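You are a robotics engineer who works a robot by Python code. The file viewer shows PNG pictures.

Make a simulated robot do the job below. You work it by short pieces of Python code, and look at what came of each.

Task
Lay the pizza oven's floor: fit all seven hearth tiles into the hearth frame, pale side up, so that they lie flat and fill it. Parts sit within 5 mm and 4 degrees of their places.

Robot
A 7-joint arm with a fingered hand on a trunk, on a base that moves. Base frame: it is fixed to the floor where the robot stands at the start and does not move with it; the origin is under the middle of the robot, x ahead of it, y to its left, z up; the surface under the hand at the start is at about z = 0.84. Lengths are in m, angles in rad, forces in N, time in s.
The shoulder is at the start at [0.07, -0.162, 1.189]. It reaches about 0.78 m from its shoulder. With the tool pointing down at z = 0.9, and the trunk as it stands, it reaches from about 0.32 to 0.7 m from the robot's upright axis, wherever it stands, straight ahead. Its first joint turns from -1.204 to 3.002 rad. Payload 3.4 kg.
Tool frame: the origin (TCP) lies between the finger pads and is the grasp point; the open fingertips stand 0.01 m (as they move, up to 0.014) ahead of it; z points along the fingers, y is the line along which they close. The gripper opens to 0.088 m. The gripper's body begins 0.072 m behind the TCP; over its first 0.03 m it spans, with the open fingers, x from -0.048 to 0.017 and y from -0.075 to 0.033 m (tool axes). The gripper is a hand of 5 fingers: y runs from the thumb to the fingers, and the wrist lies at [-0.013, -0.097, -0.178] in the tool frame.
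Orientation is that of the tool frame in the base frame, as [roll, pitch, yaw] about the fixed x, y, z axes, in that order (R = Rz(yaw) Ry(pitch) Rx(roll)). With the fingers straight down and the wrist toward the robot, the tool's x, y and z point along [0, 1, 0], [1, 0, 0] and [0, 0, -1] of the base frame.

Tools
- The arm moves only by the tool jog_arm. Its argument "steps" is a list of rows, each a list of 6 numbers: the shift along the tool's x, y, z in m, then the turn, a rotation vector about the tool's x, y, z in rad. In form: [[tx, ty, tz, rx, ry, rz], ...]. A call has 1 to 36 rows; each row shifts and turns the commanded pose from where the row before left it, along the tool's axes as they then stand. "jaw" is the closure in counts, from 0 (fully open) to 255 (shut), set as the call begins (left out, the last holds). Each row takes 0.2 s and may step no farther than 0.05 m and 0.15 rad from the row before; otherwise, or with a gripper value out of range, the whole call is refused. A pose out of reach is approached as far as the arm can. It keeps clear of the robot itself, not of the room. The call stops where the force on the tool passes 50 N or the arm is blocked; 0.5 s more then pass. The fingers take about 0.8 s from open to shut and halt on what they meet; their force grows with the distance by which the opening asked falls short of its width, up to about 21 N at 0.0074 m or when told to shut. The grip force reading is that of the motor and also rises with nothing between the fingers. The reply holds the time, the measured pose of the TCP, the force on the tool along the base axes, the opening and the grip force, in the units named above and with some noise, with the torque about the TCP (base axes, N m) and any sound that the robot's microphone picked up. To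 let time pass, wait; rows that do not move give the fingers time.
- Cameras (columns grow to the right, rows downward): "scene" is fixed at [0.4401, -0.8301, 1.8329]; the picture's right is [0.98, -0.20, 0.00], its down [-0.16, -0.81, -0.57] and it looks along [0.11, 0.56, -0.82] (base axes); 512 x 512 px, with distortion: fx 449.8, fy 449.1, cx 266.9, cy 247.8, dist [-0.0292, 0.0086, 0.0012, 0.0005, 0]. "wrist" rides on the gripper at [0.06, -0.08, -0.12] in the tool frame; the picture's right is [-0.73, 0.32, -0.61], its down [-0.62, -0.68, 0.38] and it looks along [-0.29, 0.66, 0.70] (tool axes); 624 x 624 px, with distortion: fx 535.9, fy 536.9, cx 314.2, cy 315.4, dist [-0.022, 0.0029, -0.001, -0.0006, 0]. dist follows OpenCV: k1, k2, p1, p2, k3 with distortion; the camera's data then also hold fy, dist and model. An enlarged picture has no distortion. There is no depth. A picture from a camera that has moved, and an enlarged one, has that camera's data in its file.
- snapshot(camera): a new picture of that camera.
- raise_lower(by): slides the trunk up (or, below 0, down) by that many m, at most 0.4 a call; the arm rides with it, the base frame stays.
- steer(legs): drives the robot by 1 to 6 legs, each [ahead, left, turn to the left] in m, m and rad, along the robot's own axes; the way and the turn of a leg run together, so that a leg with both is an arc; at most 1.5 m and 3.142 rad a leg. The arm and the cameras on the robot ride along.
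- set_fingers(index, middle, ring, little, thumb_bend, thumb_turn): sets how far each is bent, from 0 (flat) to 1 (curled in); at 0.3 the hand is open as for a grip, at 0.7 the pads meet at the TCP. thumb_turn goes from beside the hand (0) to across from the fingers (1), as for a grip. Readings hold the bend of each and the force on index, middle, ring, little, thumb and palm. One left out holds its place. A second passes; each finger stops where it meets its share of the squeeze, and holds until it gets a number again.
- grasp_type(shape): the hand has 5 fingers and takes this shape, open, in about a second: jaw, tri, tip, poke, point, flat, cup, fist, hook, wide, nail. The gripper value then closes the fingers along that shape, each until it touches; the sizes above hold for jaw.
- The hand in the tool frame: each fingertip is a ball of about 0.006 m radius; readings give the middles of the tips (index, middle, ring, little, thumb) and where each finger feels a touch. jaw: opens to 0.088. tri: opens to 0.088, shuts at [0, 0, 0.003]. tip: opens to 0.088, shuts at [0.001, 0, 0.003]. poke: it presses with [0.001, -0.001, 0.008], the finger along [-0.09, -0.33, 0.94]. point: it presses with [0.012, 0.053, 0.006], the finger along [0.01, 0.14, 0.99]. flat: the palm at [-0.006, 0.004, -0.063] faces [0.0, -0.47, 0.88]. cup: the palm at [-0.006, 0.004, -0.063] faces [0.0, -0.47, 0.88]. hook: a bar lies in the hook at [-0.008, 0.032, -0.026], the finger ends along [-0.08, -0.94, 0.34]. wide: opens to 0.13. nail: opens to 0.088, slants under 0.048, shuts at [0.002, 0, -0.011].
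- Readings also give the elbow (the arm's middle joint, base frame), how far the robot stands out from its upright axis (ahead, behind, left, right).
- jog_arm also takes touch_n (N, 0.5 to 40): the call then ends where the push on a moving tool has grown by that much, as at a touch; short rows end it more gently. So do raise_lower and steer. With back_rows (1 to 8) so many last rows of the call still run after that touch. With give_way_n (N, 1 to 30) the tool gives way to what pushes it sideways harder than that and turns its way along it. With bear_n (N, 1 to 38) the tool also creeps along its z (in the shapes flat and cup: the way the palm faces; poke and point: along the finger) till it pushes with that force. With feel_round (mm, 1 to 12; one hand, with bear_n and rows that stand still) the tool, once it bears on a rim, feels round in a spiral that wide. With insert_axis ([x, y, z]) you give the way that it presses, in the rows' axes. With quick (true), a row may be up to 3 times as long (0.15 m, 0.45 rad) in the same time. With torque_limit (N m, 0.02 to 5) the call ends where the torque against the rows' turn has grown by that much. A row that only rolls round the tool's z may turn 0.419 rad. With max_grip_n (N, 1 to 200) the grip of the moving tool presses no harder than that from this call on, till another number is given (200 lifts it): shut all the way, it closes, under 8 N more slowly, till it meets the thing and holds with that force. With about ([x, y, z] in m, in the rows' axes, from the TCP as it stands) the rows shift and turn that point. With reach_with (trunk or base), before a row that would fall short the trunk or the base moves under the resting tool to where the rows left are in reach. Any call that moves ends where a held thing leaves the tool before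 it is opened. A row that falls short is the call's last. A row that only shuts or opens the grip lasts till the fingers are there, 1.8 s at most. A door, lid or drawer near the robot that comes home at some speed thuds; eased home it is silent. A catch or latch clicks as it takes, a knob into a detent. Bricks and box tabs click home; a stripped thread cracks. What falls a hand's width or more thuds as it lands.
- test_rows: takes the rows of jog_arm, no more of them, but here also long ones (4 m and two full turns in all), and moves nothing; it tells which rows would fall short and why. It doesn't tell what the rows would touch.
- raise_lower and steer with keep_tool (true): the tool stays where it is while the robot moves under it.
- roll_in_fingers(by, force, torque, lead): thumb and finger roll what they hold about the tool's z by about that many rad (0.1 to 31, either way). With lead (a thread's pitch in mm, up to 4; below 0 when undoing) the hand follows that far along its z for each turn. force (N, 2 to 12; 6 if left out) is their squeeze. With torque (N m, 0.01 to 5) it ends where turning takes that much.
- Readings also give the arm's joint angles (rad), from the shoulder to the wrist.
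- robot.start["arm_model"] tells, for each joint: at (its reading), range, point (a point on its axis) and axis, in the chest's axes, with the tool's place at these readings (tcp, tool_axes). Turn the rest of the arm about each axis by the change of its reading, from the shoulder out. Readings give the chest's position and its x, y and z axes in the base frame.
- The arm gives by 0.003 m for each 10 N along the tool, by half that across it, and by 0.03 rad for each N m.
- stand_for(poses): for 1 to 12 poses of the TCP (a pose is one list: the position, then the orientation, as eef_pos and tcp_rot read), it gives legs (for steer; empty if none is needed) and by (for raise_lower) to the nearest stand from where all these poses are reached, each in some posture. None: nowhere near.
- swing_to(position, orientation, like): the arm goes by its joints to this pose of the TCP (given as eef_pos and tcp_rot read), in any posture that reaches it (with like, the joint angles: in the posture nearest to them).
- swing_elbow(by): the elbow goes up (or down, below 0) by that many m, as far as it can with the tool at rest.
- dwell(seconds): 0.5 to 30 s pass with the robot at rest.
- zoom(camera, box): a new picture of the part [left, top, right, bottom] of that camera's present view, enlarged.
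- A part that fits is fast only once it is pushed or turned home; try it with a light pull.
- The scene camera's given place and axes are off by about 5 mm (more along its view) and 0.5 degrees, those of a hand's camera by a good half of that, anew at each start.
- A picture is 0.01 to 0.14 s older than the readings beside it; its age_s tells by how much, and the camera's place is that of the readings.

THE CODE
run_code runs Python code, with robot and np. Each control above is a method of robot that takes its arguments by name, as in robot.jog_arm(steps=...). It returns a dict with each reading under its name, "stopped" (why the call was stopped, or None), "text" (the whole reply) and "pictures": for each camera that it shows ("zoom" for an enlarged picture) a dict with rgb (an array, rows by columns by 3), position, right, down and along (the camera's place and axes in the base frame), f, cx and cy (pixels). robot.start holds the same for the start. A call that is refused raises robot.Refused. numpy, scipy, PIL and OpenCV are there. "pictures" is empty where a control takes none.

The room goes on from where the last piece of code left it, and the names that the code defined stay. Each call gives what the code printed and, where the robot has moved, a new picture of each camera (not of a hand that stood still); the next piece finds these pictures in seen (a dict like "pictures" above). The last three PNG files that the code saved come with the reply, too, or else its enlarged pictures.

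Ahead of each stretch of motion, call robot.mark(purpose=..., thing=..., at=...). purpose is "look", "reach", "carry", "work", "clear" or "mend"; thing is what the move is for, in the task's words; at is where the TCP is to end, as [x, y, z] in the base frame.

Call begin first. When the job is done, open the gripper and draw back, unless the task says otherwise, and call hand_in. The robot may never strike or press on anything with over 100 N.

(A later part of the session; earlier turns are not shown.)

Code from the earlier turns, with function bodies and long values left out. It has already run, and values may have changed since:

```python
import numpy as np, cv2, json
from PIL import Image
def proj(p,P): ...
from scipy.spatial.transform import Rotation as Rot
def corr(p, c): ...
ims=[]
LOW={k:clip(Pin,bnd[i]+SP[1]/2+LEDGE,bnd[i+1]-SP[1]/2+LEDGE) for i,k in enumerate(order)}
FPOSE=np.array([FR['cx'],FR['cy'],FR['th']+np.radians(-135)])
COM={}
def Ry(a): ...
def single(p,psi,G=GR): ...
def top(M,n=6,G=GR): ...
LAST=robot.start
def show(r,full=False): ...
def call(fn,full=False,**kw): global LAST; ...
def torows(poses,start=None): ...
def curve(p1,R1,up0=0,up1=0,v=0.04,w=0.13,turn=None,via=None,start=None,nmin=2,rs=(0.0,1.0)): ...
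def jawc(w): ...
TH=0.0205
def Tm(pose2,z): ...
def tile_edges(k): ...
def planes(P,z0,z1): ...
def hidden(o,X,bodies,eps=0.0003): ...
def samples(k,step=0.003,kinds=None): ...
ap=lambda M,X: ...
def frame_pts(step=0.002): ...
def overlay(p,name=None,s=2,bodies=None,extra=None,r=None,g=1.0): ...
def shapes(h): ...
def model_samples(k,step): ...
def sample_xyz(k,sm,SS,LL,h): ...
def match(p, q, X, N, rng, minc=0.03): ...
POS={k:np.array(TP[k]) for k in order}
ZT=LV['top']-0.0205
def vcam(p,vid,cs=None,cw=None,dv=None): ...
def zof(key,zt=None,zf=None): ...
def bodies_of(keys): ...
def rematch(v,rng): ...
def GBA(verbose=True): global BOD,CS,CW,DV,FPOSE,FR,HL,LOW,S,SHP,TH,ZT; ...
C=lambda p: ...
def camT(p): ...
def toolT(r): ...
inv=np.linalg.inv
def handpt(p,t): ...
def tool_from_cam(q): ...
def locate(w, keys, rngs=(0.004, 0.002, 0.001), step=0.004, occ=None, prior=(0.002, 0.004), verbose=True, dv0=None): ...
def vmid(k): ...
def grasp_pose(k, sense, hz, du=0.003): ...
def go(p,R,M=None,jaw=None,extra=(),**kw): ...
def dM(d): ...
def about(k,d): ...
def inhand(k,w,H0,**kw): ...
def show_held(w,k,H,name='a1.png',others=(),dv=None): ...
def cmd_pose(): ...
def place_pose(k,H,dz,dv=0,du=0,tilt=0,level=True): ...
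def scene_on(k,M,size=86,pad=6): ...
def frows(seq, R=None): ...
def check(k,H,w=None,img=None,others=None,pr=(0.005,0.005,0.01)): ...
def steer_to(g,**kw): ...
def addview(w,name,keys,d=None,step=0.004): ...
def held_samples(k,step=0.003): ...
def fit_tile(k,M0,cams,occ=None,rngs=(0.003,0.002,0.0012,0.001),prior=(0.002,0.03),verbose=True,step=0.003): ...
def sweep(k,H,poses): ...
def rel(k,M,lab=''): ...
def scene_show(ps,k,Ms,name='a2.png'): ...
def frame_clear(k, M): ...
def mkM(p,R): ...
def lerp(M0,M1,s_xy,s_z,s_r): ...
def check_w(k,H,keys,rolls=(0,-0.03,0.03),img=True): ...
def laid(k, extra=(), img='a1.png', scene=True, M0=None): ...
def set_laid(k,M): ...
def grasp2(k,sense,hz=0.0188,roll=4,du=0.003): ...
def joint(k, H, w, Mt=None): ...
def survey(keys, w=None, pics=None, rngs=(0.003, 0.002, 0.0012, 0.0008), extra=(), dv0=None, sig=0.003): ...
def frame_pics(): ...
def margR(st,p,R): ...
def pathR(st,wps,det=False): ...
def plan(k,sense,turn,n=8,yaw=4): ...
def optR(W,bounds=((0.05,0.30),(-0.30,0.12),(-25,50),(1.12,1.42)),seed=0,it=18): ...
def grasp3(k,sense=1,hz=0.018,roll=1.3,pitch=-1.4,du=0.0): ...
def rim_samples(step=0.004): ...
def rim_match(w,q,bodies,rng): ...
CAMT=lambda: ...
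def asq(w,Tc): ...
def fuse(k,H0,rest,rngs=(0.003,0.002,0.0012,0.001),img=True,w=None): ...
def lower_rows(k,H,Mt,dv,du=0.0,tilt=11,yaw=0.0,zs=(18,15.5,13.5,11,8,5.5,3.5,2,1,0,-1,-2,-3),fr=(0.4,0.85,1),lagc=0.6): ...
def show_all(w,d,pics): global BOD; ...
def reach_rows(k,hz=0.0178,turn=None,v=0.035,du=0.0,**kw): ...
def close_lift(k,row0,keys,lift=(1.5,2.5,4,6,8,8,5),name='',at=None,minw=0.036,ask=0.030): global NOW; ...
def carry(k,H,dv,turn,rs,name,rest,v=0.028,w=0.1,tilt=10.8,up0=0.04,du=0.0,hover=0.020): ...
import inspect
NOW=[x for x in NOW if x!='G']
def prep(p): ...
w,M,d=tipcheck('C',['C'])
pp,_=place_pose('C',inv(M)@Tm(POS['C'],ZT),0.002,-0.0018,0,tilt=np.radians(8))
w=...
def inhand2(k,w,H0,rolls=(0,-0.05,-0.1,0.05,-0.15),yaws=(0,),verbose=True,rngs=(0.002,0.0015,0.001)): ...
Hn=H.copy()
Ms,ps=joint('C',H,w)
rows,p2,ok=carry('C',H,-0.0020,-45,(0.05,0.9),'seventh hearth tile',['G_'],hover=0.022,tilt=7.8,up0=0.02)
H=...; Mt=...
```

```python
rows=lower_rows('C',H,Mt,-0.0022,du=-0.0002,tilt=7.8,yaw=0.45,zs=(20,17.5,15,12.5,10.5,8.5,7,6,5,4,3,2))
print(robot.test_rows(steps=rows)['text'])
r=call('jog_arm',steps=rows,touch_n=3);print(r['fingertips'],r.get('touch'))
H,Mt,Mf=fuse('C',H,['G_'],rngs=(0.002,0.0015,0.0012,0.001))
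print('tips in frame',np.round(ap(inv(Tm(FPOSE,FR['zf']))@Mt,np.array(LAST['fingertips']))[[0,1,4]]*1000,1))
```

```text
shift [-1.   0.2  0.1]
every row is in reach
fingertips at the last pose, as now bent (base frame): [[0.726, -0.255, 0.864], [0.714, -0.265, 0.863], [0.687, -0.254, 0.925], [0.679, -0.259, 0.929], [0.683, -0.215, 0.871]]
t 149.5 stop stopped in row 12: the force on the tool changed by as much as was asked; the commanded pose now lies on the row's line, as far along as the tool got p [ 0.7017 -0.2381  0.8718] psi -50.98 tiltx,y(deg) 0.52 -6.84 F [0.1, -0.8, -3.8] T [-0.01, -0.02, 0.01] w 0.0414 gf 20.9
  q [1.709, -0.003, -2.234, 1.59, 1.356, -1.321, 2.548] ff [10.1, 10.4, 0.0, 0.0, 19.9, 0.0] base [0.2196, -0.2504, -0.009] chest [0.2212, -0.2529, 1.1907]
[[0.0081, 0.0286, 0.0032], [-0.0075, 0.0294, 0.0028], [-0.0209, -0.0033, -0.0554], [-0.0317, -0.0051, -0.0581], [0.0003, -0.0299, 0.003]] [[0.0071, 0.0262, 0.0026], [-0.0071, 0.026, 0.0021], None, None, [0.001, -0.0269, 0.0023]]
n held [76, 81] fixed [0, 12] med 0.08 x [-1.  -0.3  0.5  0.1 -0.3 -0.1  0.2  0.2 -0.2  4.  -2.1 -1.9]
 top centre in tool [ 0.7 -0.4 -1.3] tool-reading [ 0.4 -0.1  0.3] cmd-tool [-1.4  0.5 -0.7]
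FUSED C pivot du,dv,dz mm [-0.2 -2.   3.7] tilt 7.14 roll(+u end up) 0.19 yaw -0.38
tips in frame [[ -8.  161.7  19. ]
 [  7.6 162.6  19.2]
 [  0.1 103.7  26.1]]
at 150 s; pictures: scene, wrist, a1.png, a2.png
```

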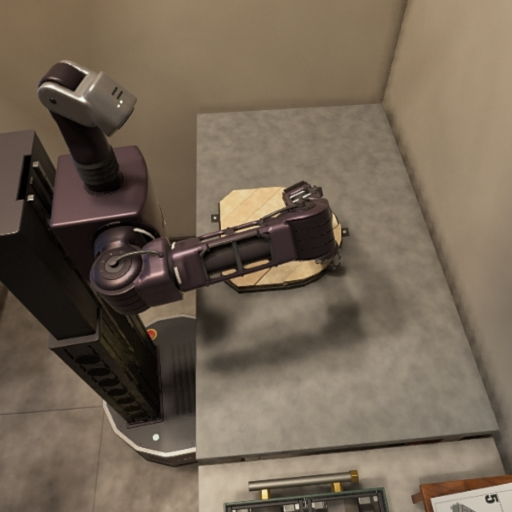

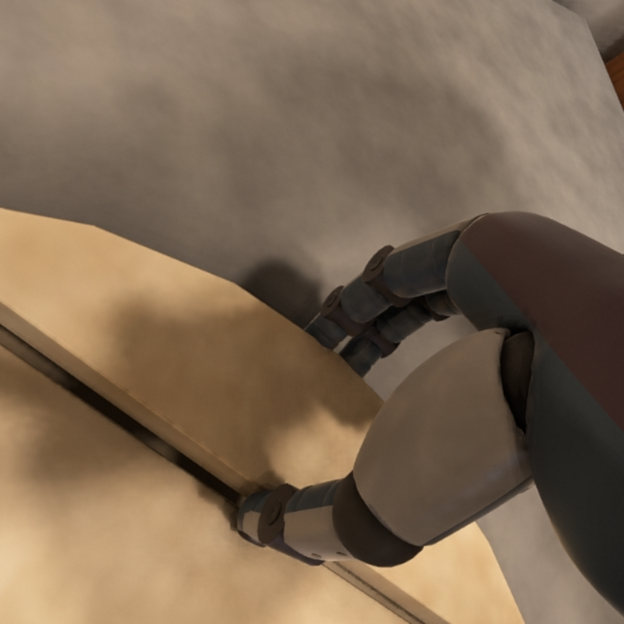

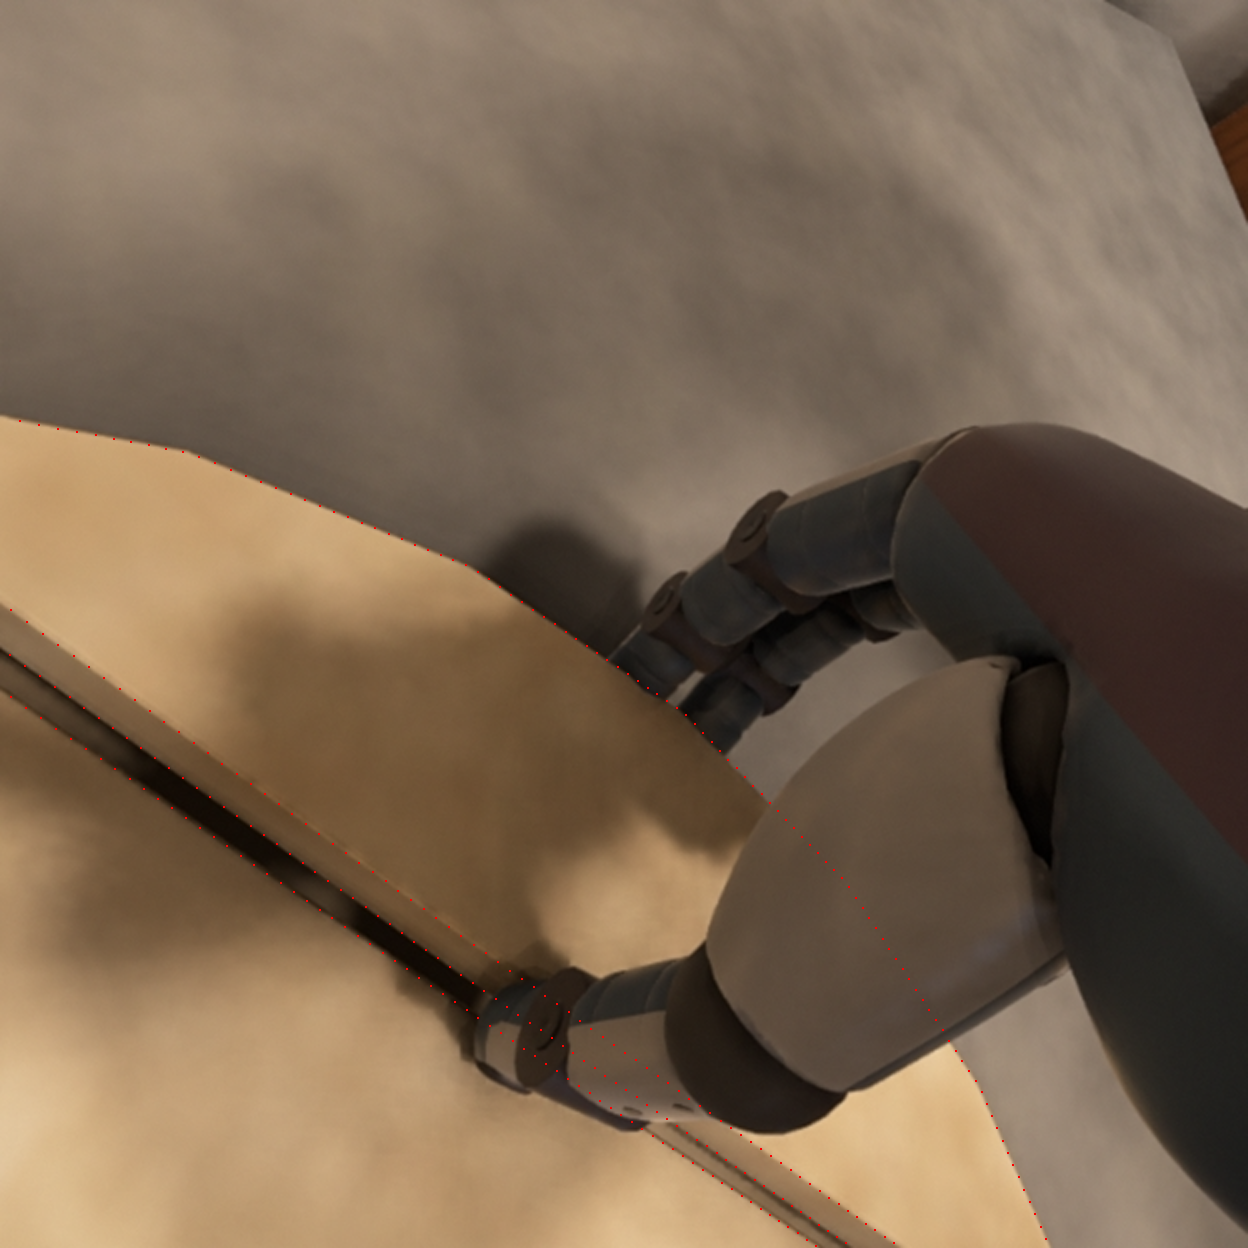

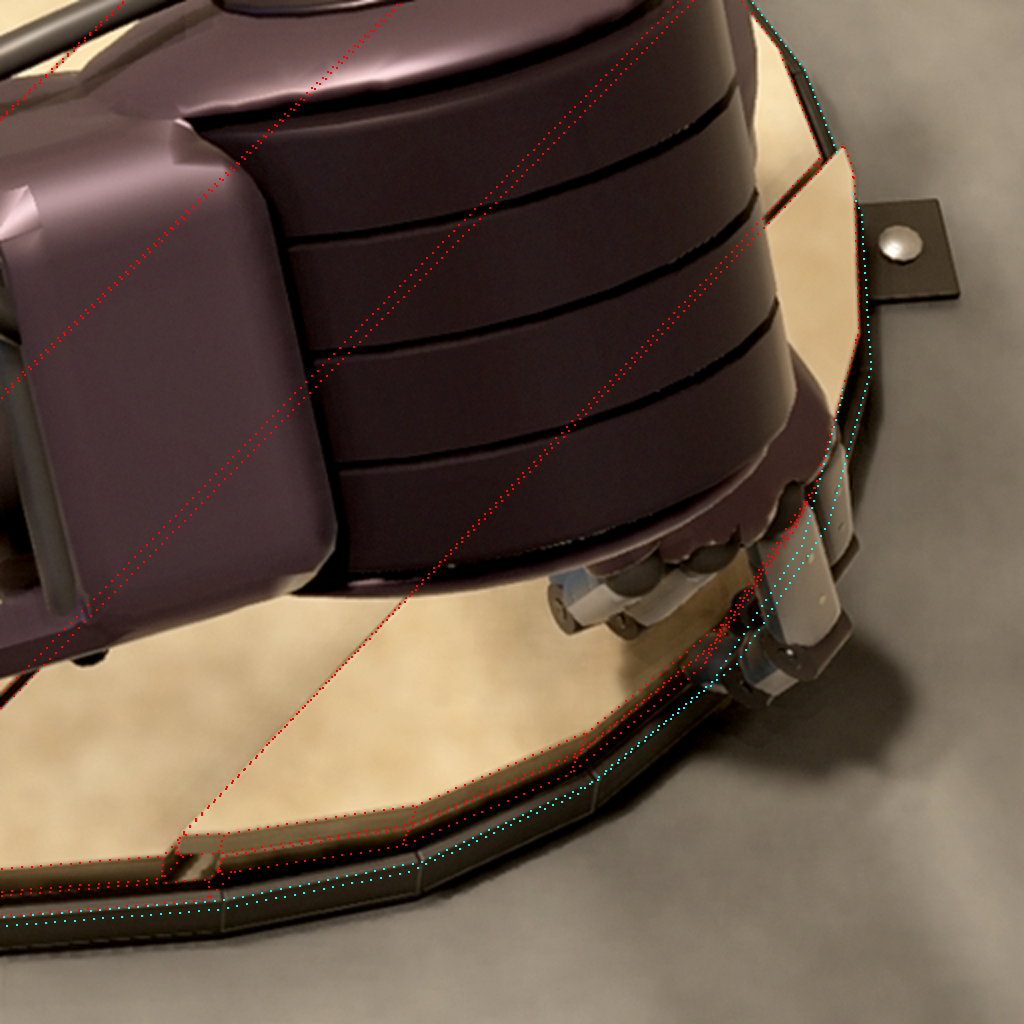

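```python
r=call('jog_arm',steps=frows([(0.1,0.3,0.2,0,0,0.25),(0.1,0.3,0.1,0,0,0.25)]),touch_n=5);print(r['fingertips'],r.get('touch'))
H,Mt,Mf=fuse('C',H,['G_'],rngs=(0.002,0.0015,0.0012,0.001),img=False)
Rm=inv(Tm(FPOSE,FR['zf']))@Mf;c=np.r_[COM['C'][0],LOW['C'][:,1].max(),0];dd=ap(Rm,c)-c;yw=np.arctan2(Rm[1,0],Rm[0,0])
ends=[(dd[1]+u*(yw-np.radians(0.1)))*1000+2.2+1.2 for u in(-0.118,0.118)];print('joint to G at the ends, mm',np.round(ends,1))
if min(ends)>0.6 and dd[1]<0.0003:
    robot.mark(purpose='clear',thing='seventh hearth tile',at=[float(x) for x in LAST['eef_pos']])
    r=call('jog_arm',steps=[[0]*6],jaw=jawc(0.061));print(r['text'])
    set_laid('C',Tm(FPOSE,FR['zf'])@dM(np.array([dd[0],dd[1]+0.0003,0,0,0,yw])))
    w=robot.snapshot(camera='wrist')['pictures']['wrist'];pics=frame_pics();d=survey(['C_'],w,pics,extra=['G_'],rngs=(0.002,0.0015,0.0012,0.0008));show_all(w,d,pics)
```

```text
t 150.3 stop None p [ 0.7022 -0.2379  0.8714] psi -50.39 tiltx,y(deg) 0.57 -7.12 F [0.4, 0.7, -3.8] T [-0.01, 0.01, -0.07] w 0.0414 gf 21.1
  q [1.71, 0.002, -2.234, 1.597, 1.349, -1.314, 2.541] ff [9.9, 10.4, 0.1, 0.1, 19.9, 0.0] base [0.2196, -0.2504, -0.009] chest [0.2212, -0.2527, 1.1908]
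[[0.0081, 0.0286, 0.0032], [-0.0079, 0.0284, 0.0048], [-0.0209, -0.0033, -0.0554], [-0.0317, -0.0051, -0.0581], [-0.0003, -0.0303, 0.0026]] [[0.0074, 0.0256, 0.0036], [-0.0059, 0.0258, 0.0034], None, None, [-0.0001, -0.0275, 0.0034]]
n held [95, 79] fixed [0, 22] med 0.09 x [-0.6 -0.1 -0.7 -0.  -0.3 -0.4  0.9 -0.4  0.6 -6.5 11.6  4.5]
 top centre in tool [ 0.4 -0.6 -1.4] tool-reading [0.9 0.2 0.7] cmd-tool [-1.2  0.7 -0.6]
FUSED C pivot du,dv,dz mm [-0.9 -1.9  3.7] tilt 7.53 roll(+u end up) -0.88 yaw 1.08
joint to G at the ends, mm [-0.5  3.5]
at 150 s; pictures: scene, wrist, 438_zoom.png
```

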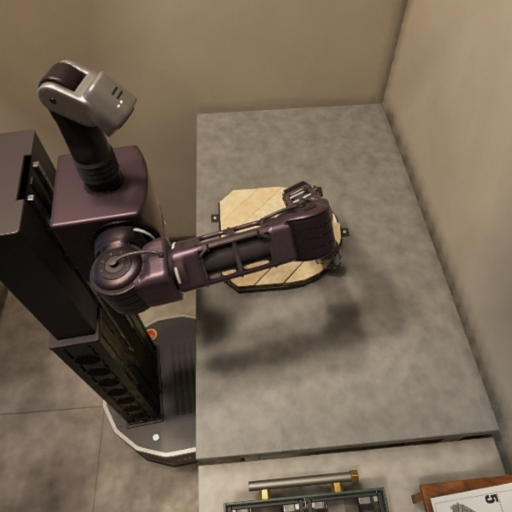

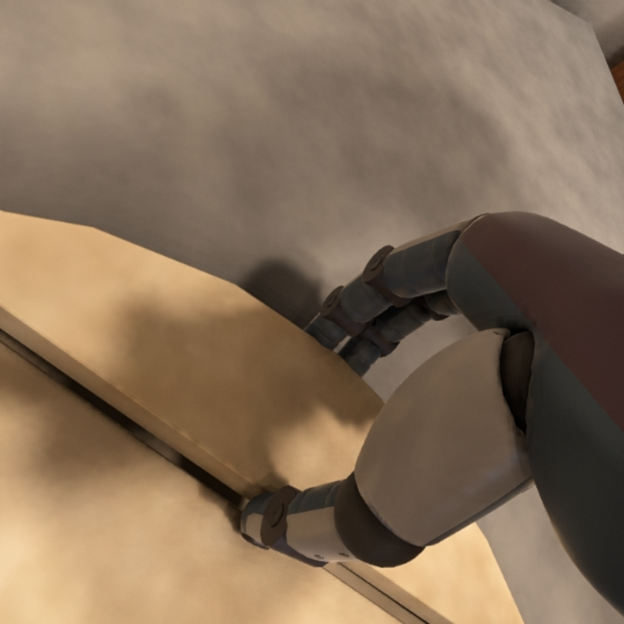

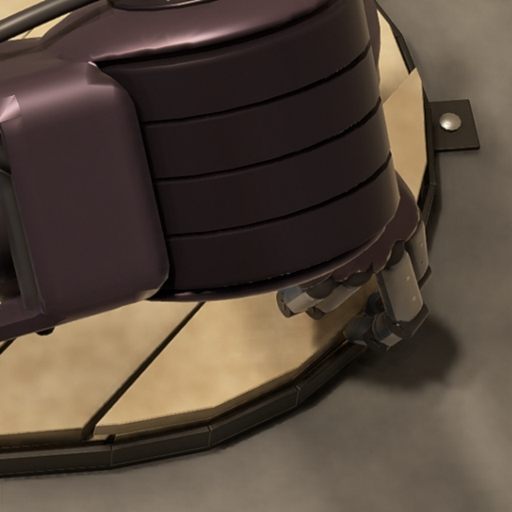

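```python
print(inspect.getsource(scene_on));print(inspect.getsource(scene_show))
def scene_on(k,M):
    out=[];X=ap(M,np.array([[-0.095,0.115,0.015],[0.095,0.115,0.015],[0.04,0.14,0.015]]))
    for u,v in proj(C(seen['scene']),X):
        u,v=int(u),int(v);out.append(robot.zoom(camera='scene',box=[u-43,v-43,u+43,v+43])['pictures']['zoom'])
    return out
for i in range(3): H_,Mt_,Mf_=fuse('C',H,['G_'],rngs=(0.0015,0.0012,0.001,0.0008),img=(i==2))
ps=scene_on('C',Mf_);ims=[]
for p_,x in zip(ps[:2],([-0.11,0.11,0.015],[0.11,0.11,0.015])):
    u,v=proj(C(p_),ap(Mf_,np.array([x])))[0].astype(int);ims.append(np.array(Image.fromarray(p_['rgb']).crop((u-100,v-100,u+100,v+100)).resize((800,800),Image.BICUBIC)))
Image.fromarray(np.hstack(ims)).save('a3.png')
```

```text
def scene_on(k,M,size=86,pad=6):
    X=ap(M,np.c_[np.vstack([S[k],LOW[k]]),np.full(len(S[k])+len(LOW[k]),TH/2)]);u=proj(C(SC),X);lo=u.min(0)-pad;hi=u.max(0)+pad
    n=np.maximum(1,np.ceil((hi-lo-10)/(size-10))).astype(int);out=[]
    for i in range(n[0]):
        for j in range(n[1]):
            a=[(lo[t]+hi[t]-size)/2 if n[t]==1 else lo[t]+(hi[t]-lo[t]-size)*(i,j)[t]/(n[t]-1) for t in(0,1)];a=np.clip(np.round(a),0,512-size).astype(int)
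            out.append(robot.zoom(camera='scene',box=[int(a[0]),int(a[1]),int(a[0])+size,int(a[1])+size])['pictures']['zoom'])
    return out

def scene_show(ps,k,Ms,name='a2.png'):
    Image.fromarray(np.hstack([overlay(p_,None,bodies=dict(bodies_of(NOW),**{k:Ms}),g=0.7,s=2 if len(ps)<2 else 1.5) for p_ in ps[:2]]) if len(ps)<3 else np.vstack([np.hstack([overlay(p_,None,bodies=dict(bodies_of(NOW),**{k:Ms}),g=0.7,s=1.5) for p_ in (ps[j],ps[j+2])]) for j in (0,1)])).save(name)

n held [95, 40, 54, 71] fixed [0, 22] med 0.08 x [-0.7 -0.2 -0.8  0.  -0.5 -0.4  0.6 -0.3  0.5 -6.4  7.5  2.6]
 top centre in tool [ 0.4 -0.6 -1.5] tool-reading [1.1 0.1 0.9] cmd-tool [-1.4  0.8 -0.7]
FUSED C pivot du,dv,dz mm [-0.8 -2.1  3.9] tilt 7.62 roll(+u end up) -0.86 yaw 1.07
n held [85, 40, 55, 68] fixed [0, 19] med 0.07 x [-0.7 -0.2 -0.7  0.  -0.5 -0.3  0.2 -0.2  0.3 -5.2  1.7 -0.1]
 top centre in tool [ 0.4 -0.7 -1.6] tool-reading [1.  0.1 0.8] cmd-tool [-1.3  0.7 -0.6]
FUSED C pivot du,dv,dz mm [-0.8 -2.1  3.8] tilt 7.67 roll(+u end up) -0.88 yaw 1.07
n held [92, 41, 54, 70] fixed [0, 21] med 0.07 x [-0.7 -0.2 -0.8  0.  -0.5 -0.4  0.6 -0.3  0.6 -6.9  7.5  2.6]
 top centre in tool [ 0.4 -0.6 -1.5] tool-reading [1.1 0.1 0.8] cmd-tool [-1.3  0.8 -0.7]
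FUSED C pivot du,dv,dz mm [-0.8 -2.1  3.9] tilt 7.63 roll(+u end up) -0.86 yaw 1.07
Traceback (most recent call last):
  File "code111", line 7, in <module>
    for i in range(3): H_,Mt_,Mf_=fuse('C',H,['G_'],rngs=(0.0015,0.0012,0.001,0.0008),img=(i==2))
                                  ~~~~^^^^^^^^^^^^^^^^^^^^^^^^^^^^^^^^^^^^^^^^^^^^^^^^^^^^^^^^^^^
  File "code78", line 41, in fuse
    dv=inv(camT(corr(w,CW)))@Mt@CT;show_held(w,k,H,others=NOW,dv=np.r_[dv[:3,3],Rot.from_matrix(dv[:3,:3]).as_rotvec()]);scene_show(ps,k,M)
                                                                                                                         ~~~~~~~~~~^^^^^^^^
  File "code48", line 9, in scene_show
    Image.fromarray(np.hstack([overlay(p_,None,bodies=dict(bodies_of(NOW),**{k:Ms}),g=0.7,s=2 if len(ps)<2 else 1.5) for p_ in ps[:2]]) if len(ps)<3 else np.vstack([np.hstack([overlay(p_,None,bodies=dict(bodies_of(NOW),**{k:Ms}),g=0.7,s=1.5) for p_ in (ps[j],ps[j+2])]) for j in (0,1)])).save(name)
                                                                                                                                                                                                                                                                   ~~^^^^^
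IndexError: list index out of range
at 150 s; pictures: scene, wrist, a1.png
```

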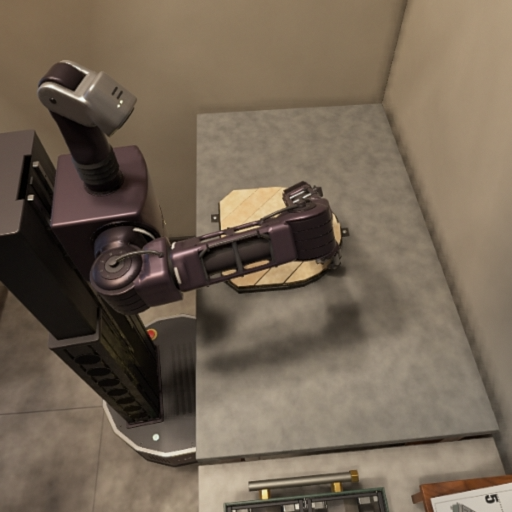

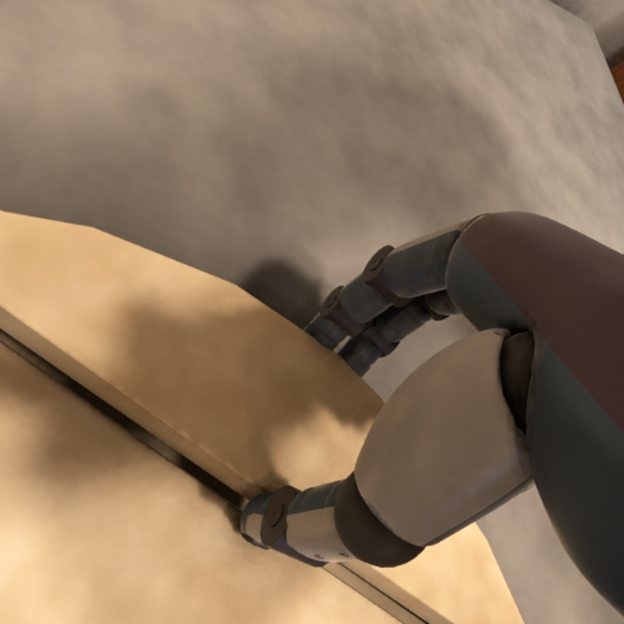

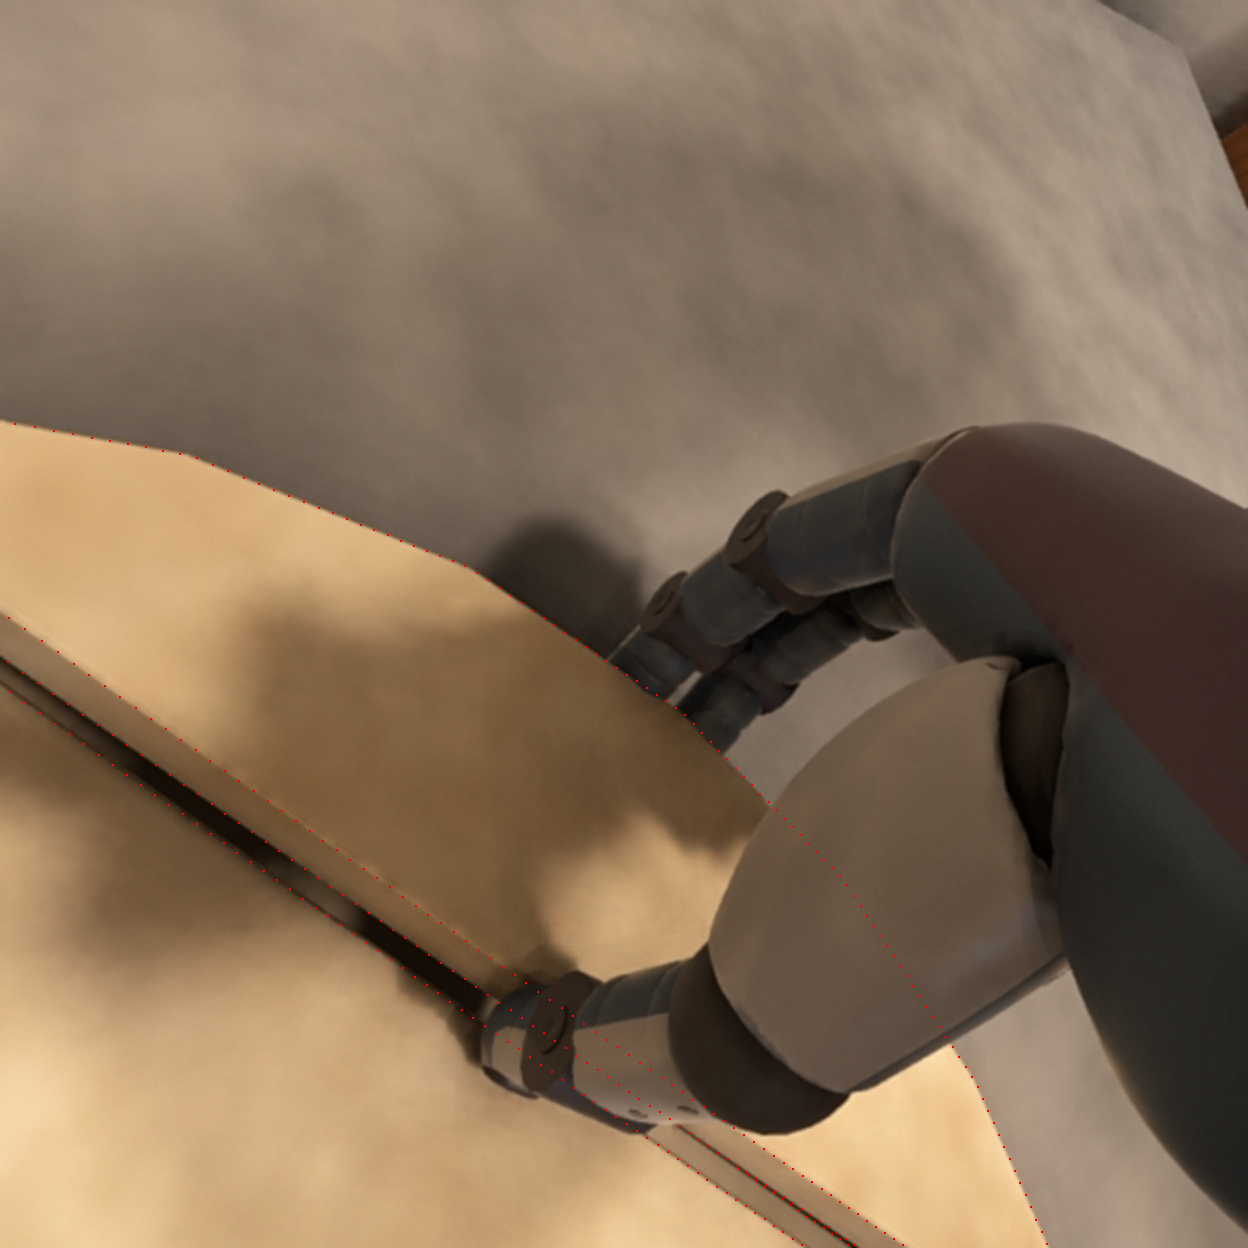

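```python
def scene_show(ps,k,Ms,name='a2.png'):
    Image.fromarray(np.hstack([overlay(p_,None,bodies=dict(bodies_of(NOW),**{k:Ms}),g=0.7,s=1.6) for p_ in ps[:2]])).save(name)
r=call('jog_arm',steps=frows([(0.25,0.3,0.1,0,0,-0.35),(0.25,0.3,0.1,0,0,-0.35)]),touch_n=5);print(r['fingertips'],r.get('touch'))
H,Mt,Mf=fuse('C',H,['G_'],rngs=(0.002,0.0015,0.0012,0.001),img=True)
Rm=inv(Tm(FPOSE,FR['zf']))@Mf;c=np.r_[COM['C'][0],LOW['C'][:,1].max(),0];dd=ap(Rm,c)-c;yw=np.arctan2(Rm[1,0],Rm[0,0])
ends=[(dd[1]+u*(yw-np.radians(0.1)))*1000+2.2+1.2 for u in(-0.118,0.118)];print('joint to G at the ends, mm',np.round(ends,1))
```

```text
t 151.1 stop None p [ 0.703  -0.2405  0.8721] psi -50.92 tiltx,y(deg) 0.52 -7.06 F [-0.4, -0.1, -2.5] T [0.03, 0.0, 0.0] w 0.0414 gf 21.1
  q [1.707, 0.005, -2.234, 1.593, 1.353, -1.316, 2.545] ff [10.0, 10.3, 0.0, 0.1, 21.0, 0.0] base [0.2196, -0.2504, -0.009] chest [0.2211, -0.2529, 1.1908]
[[0.0081, 0.0286, 0.0032], [-0.0079, 0.0284, 0.0048], [-0.0209, -0.0033, -0.0554], [-0.0317, -0.0051, -0.0581], [-0.0003, -0.0303, 0.0026]] [[0.0073, 0.0256, 0.003], [-0.0067, 0.0258, 0.0024], None, None, [0.0007, -0.0267, 0.0022]]
n held [95, 41, 54, 71] fixed [0, 31] med 0.09 x [-0.4 -0.5  0.3  0.2  0.1  0.1  0.5 -0.1  0.2 -4.2  5.8  2. ]
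 top centre in tool [ 0.6 -0.5 -1.2] tool-reading [ 0.9 -1.3 -0.1] cmd-tool [-1.6  0.5 -0.3]
FUSED C pivot du,dv,dz mm [ 0.4 -0.7  3.4] tilt 7.50 roll(+u end up) -0.56 yaw 0.28
joint to G at the ends, mm [2.3 3. ]
at 151 s; pictures: scene, wrist, a1.png, a2.png
```

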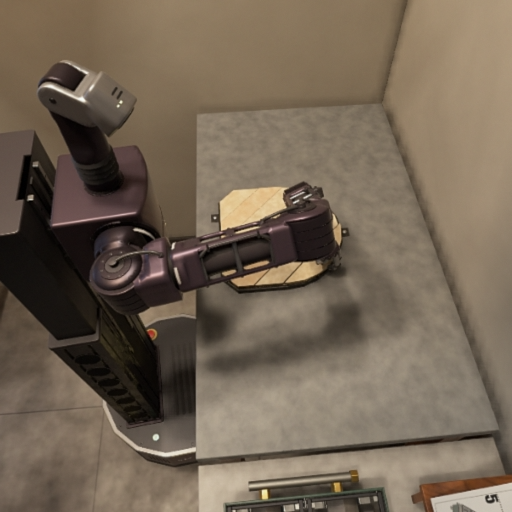

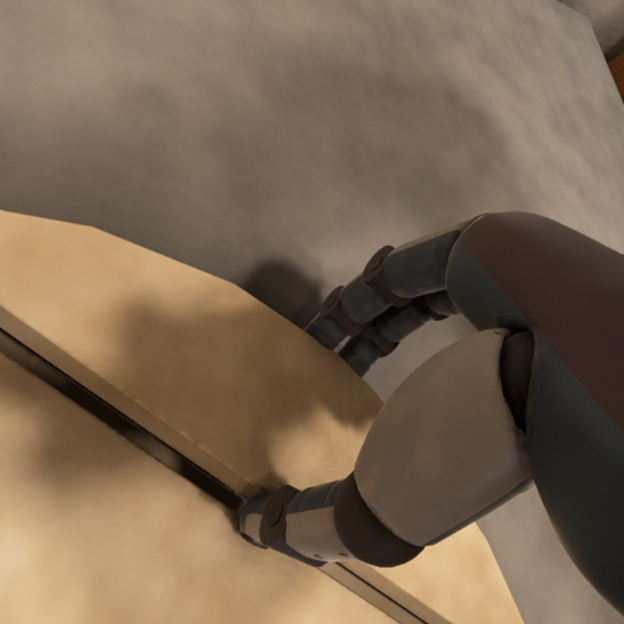

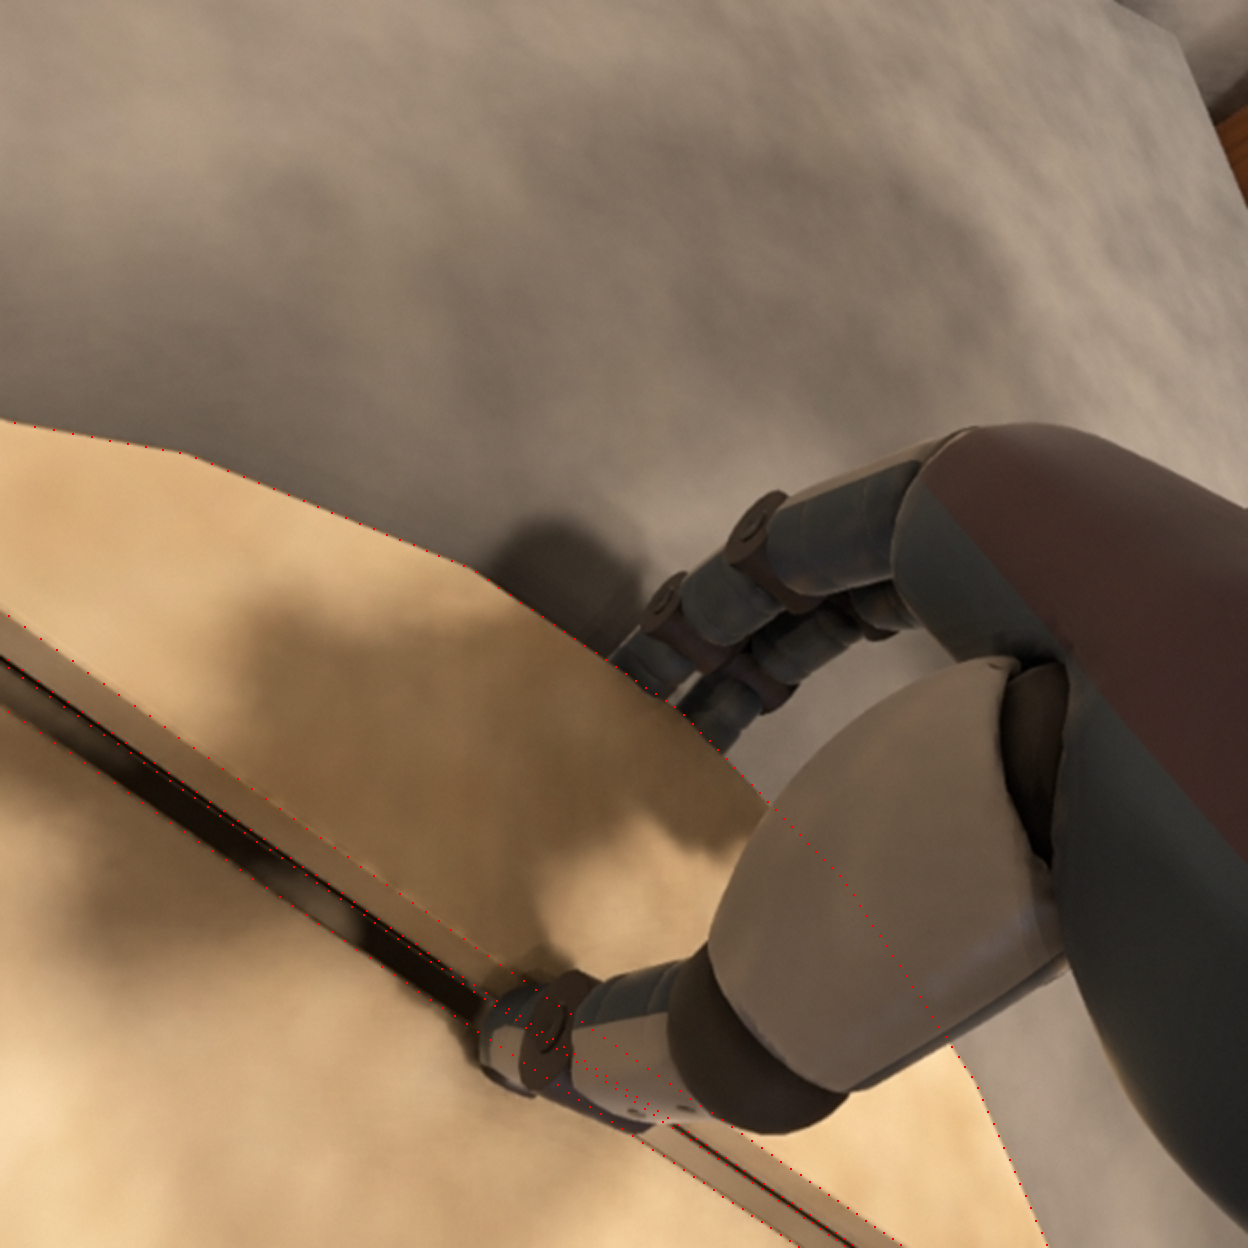

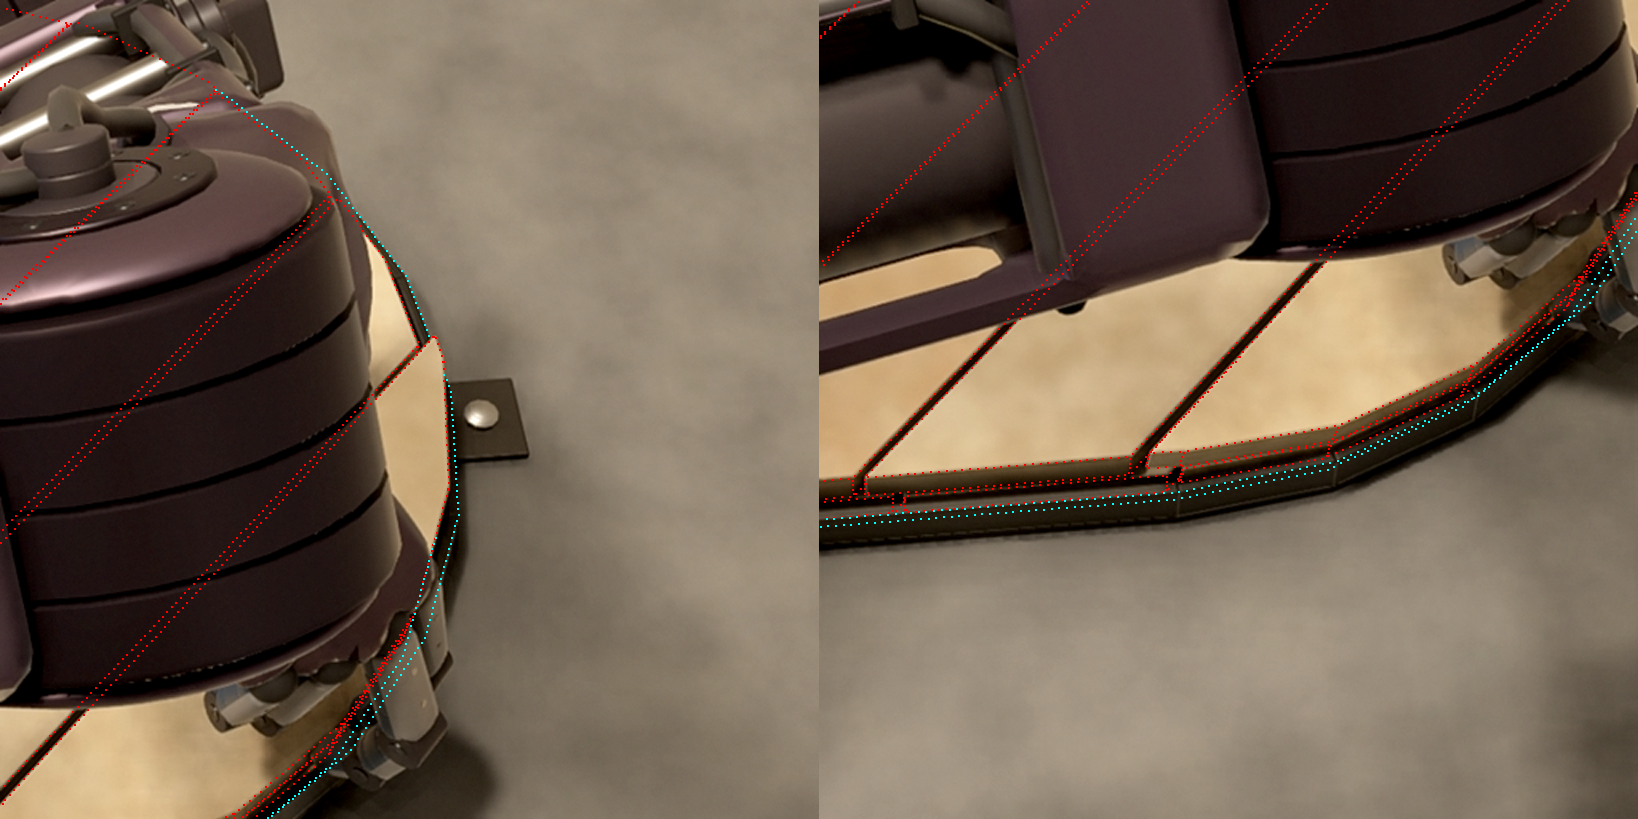

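```python
robot.mark(purpose='clear',thing='seventh hearth tile',at=[float(x) for x in LAST['eef_pos']])
r=call('jog_arm',steps=[[0]*6],jaw=jawc(0.061));print(r['text'])
set_laid('C',Tm(FPOSE,FR['zf'])@dM(np.array([dd[0],dd[1],0,0,0,yw])))
w=robot.snapshot(camera='wrist')['pictures']['wrist'];pics=frame_pics();d=survey(['C_'],w,pics,extra=['G_'],rngs=(0.002,0.0015,0.0012,0.0008));show_all(w,d,pics)
```

```text
t 152.5 stop None p [ 0.7019 -0.2398  0.871 ] psi -50.91 tiltx,y(deg) 0.57 -7.18 F [0.7, -0.6, 0.3] T [0.04, 0.0, 0.0] w 0.0608 gf 0.0
  q [1.705, 0.005, -2.234, 1.593, 1.349, -1.314, 2.545] ff [0.0, 0.1, 0.0, 0.1, 0.0, 0.0] base [0.2196, -0.2504, -0.009] chest [0.2208, -0.2529, 1.1908]
time_s: 152.5
eef_pos: [0.7019, -0.2398, 0.871]
tcp_rot: [-3.016, -0.01, 0.681]
wrist_force: [0.7, -0.6, 0.3]
mean force: [0.12, -0.06, -0.3]
ft_torque: [0.04, 0.0, 0.0]
grip_width: 0.0608
grip_force: 0.0
shape: tri
bend: [0.42, 0.42, 0.96, 0.97, 0.43, 0.99]
finger forces: [0.0, 0.1, 0.0, 0.1, 0.0, 0.0]
fingertips: [[0.0087, 0.0372, 0.0032], [-0.007, 0.0377, 0.0044], [-0.0202, -0.0064, -0.0465], [-0.0297, -0.0074, -0.0531], [0.0003, -0.0382, 0.0028]]
joint angles: [1.705, 0.005, -2.234, 1.593, 1.349, -1.314, 2.545]
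elbow: [0.5954, -0.3968, 1.2156]
joints allow a turn about the tool's z of: [0.873, -3.491]
trunk travel left (down, up): [-0.678, 0.262]
robot x, y, heading: [0.2196, -0.2504, -0.009]
stands out: [0.529, 0.261, 0.261, 0.261]
chest position: [0.2208, -0.2529, 1.1908]
chest axes: [[1.0, -0.0079, -0.001], [0.0079, 1.0, 0.0007], [0.001, -0.0007, 1.0]]
dv [-0.4  0.5  0.5 -0.  -0.4 -0.3] med 0.1 {'C_': 187, 'G_': 149}
laid C pivot du,dv,dz mm [ 0.5 -0.1  0. ] tilt -0.00 roll(+u end up) 0.00 yaw -0.00
at 152 s; pictures: scene, wrist, a1.png, a2.png
```

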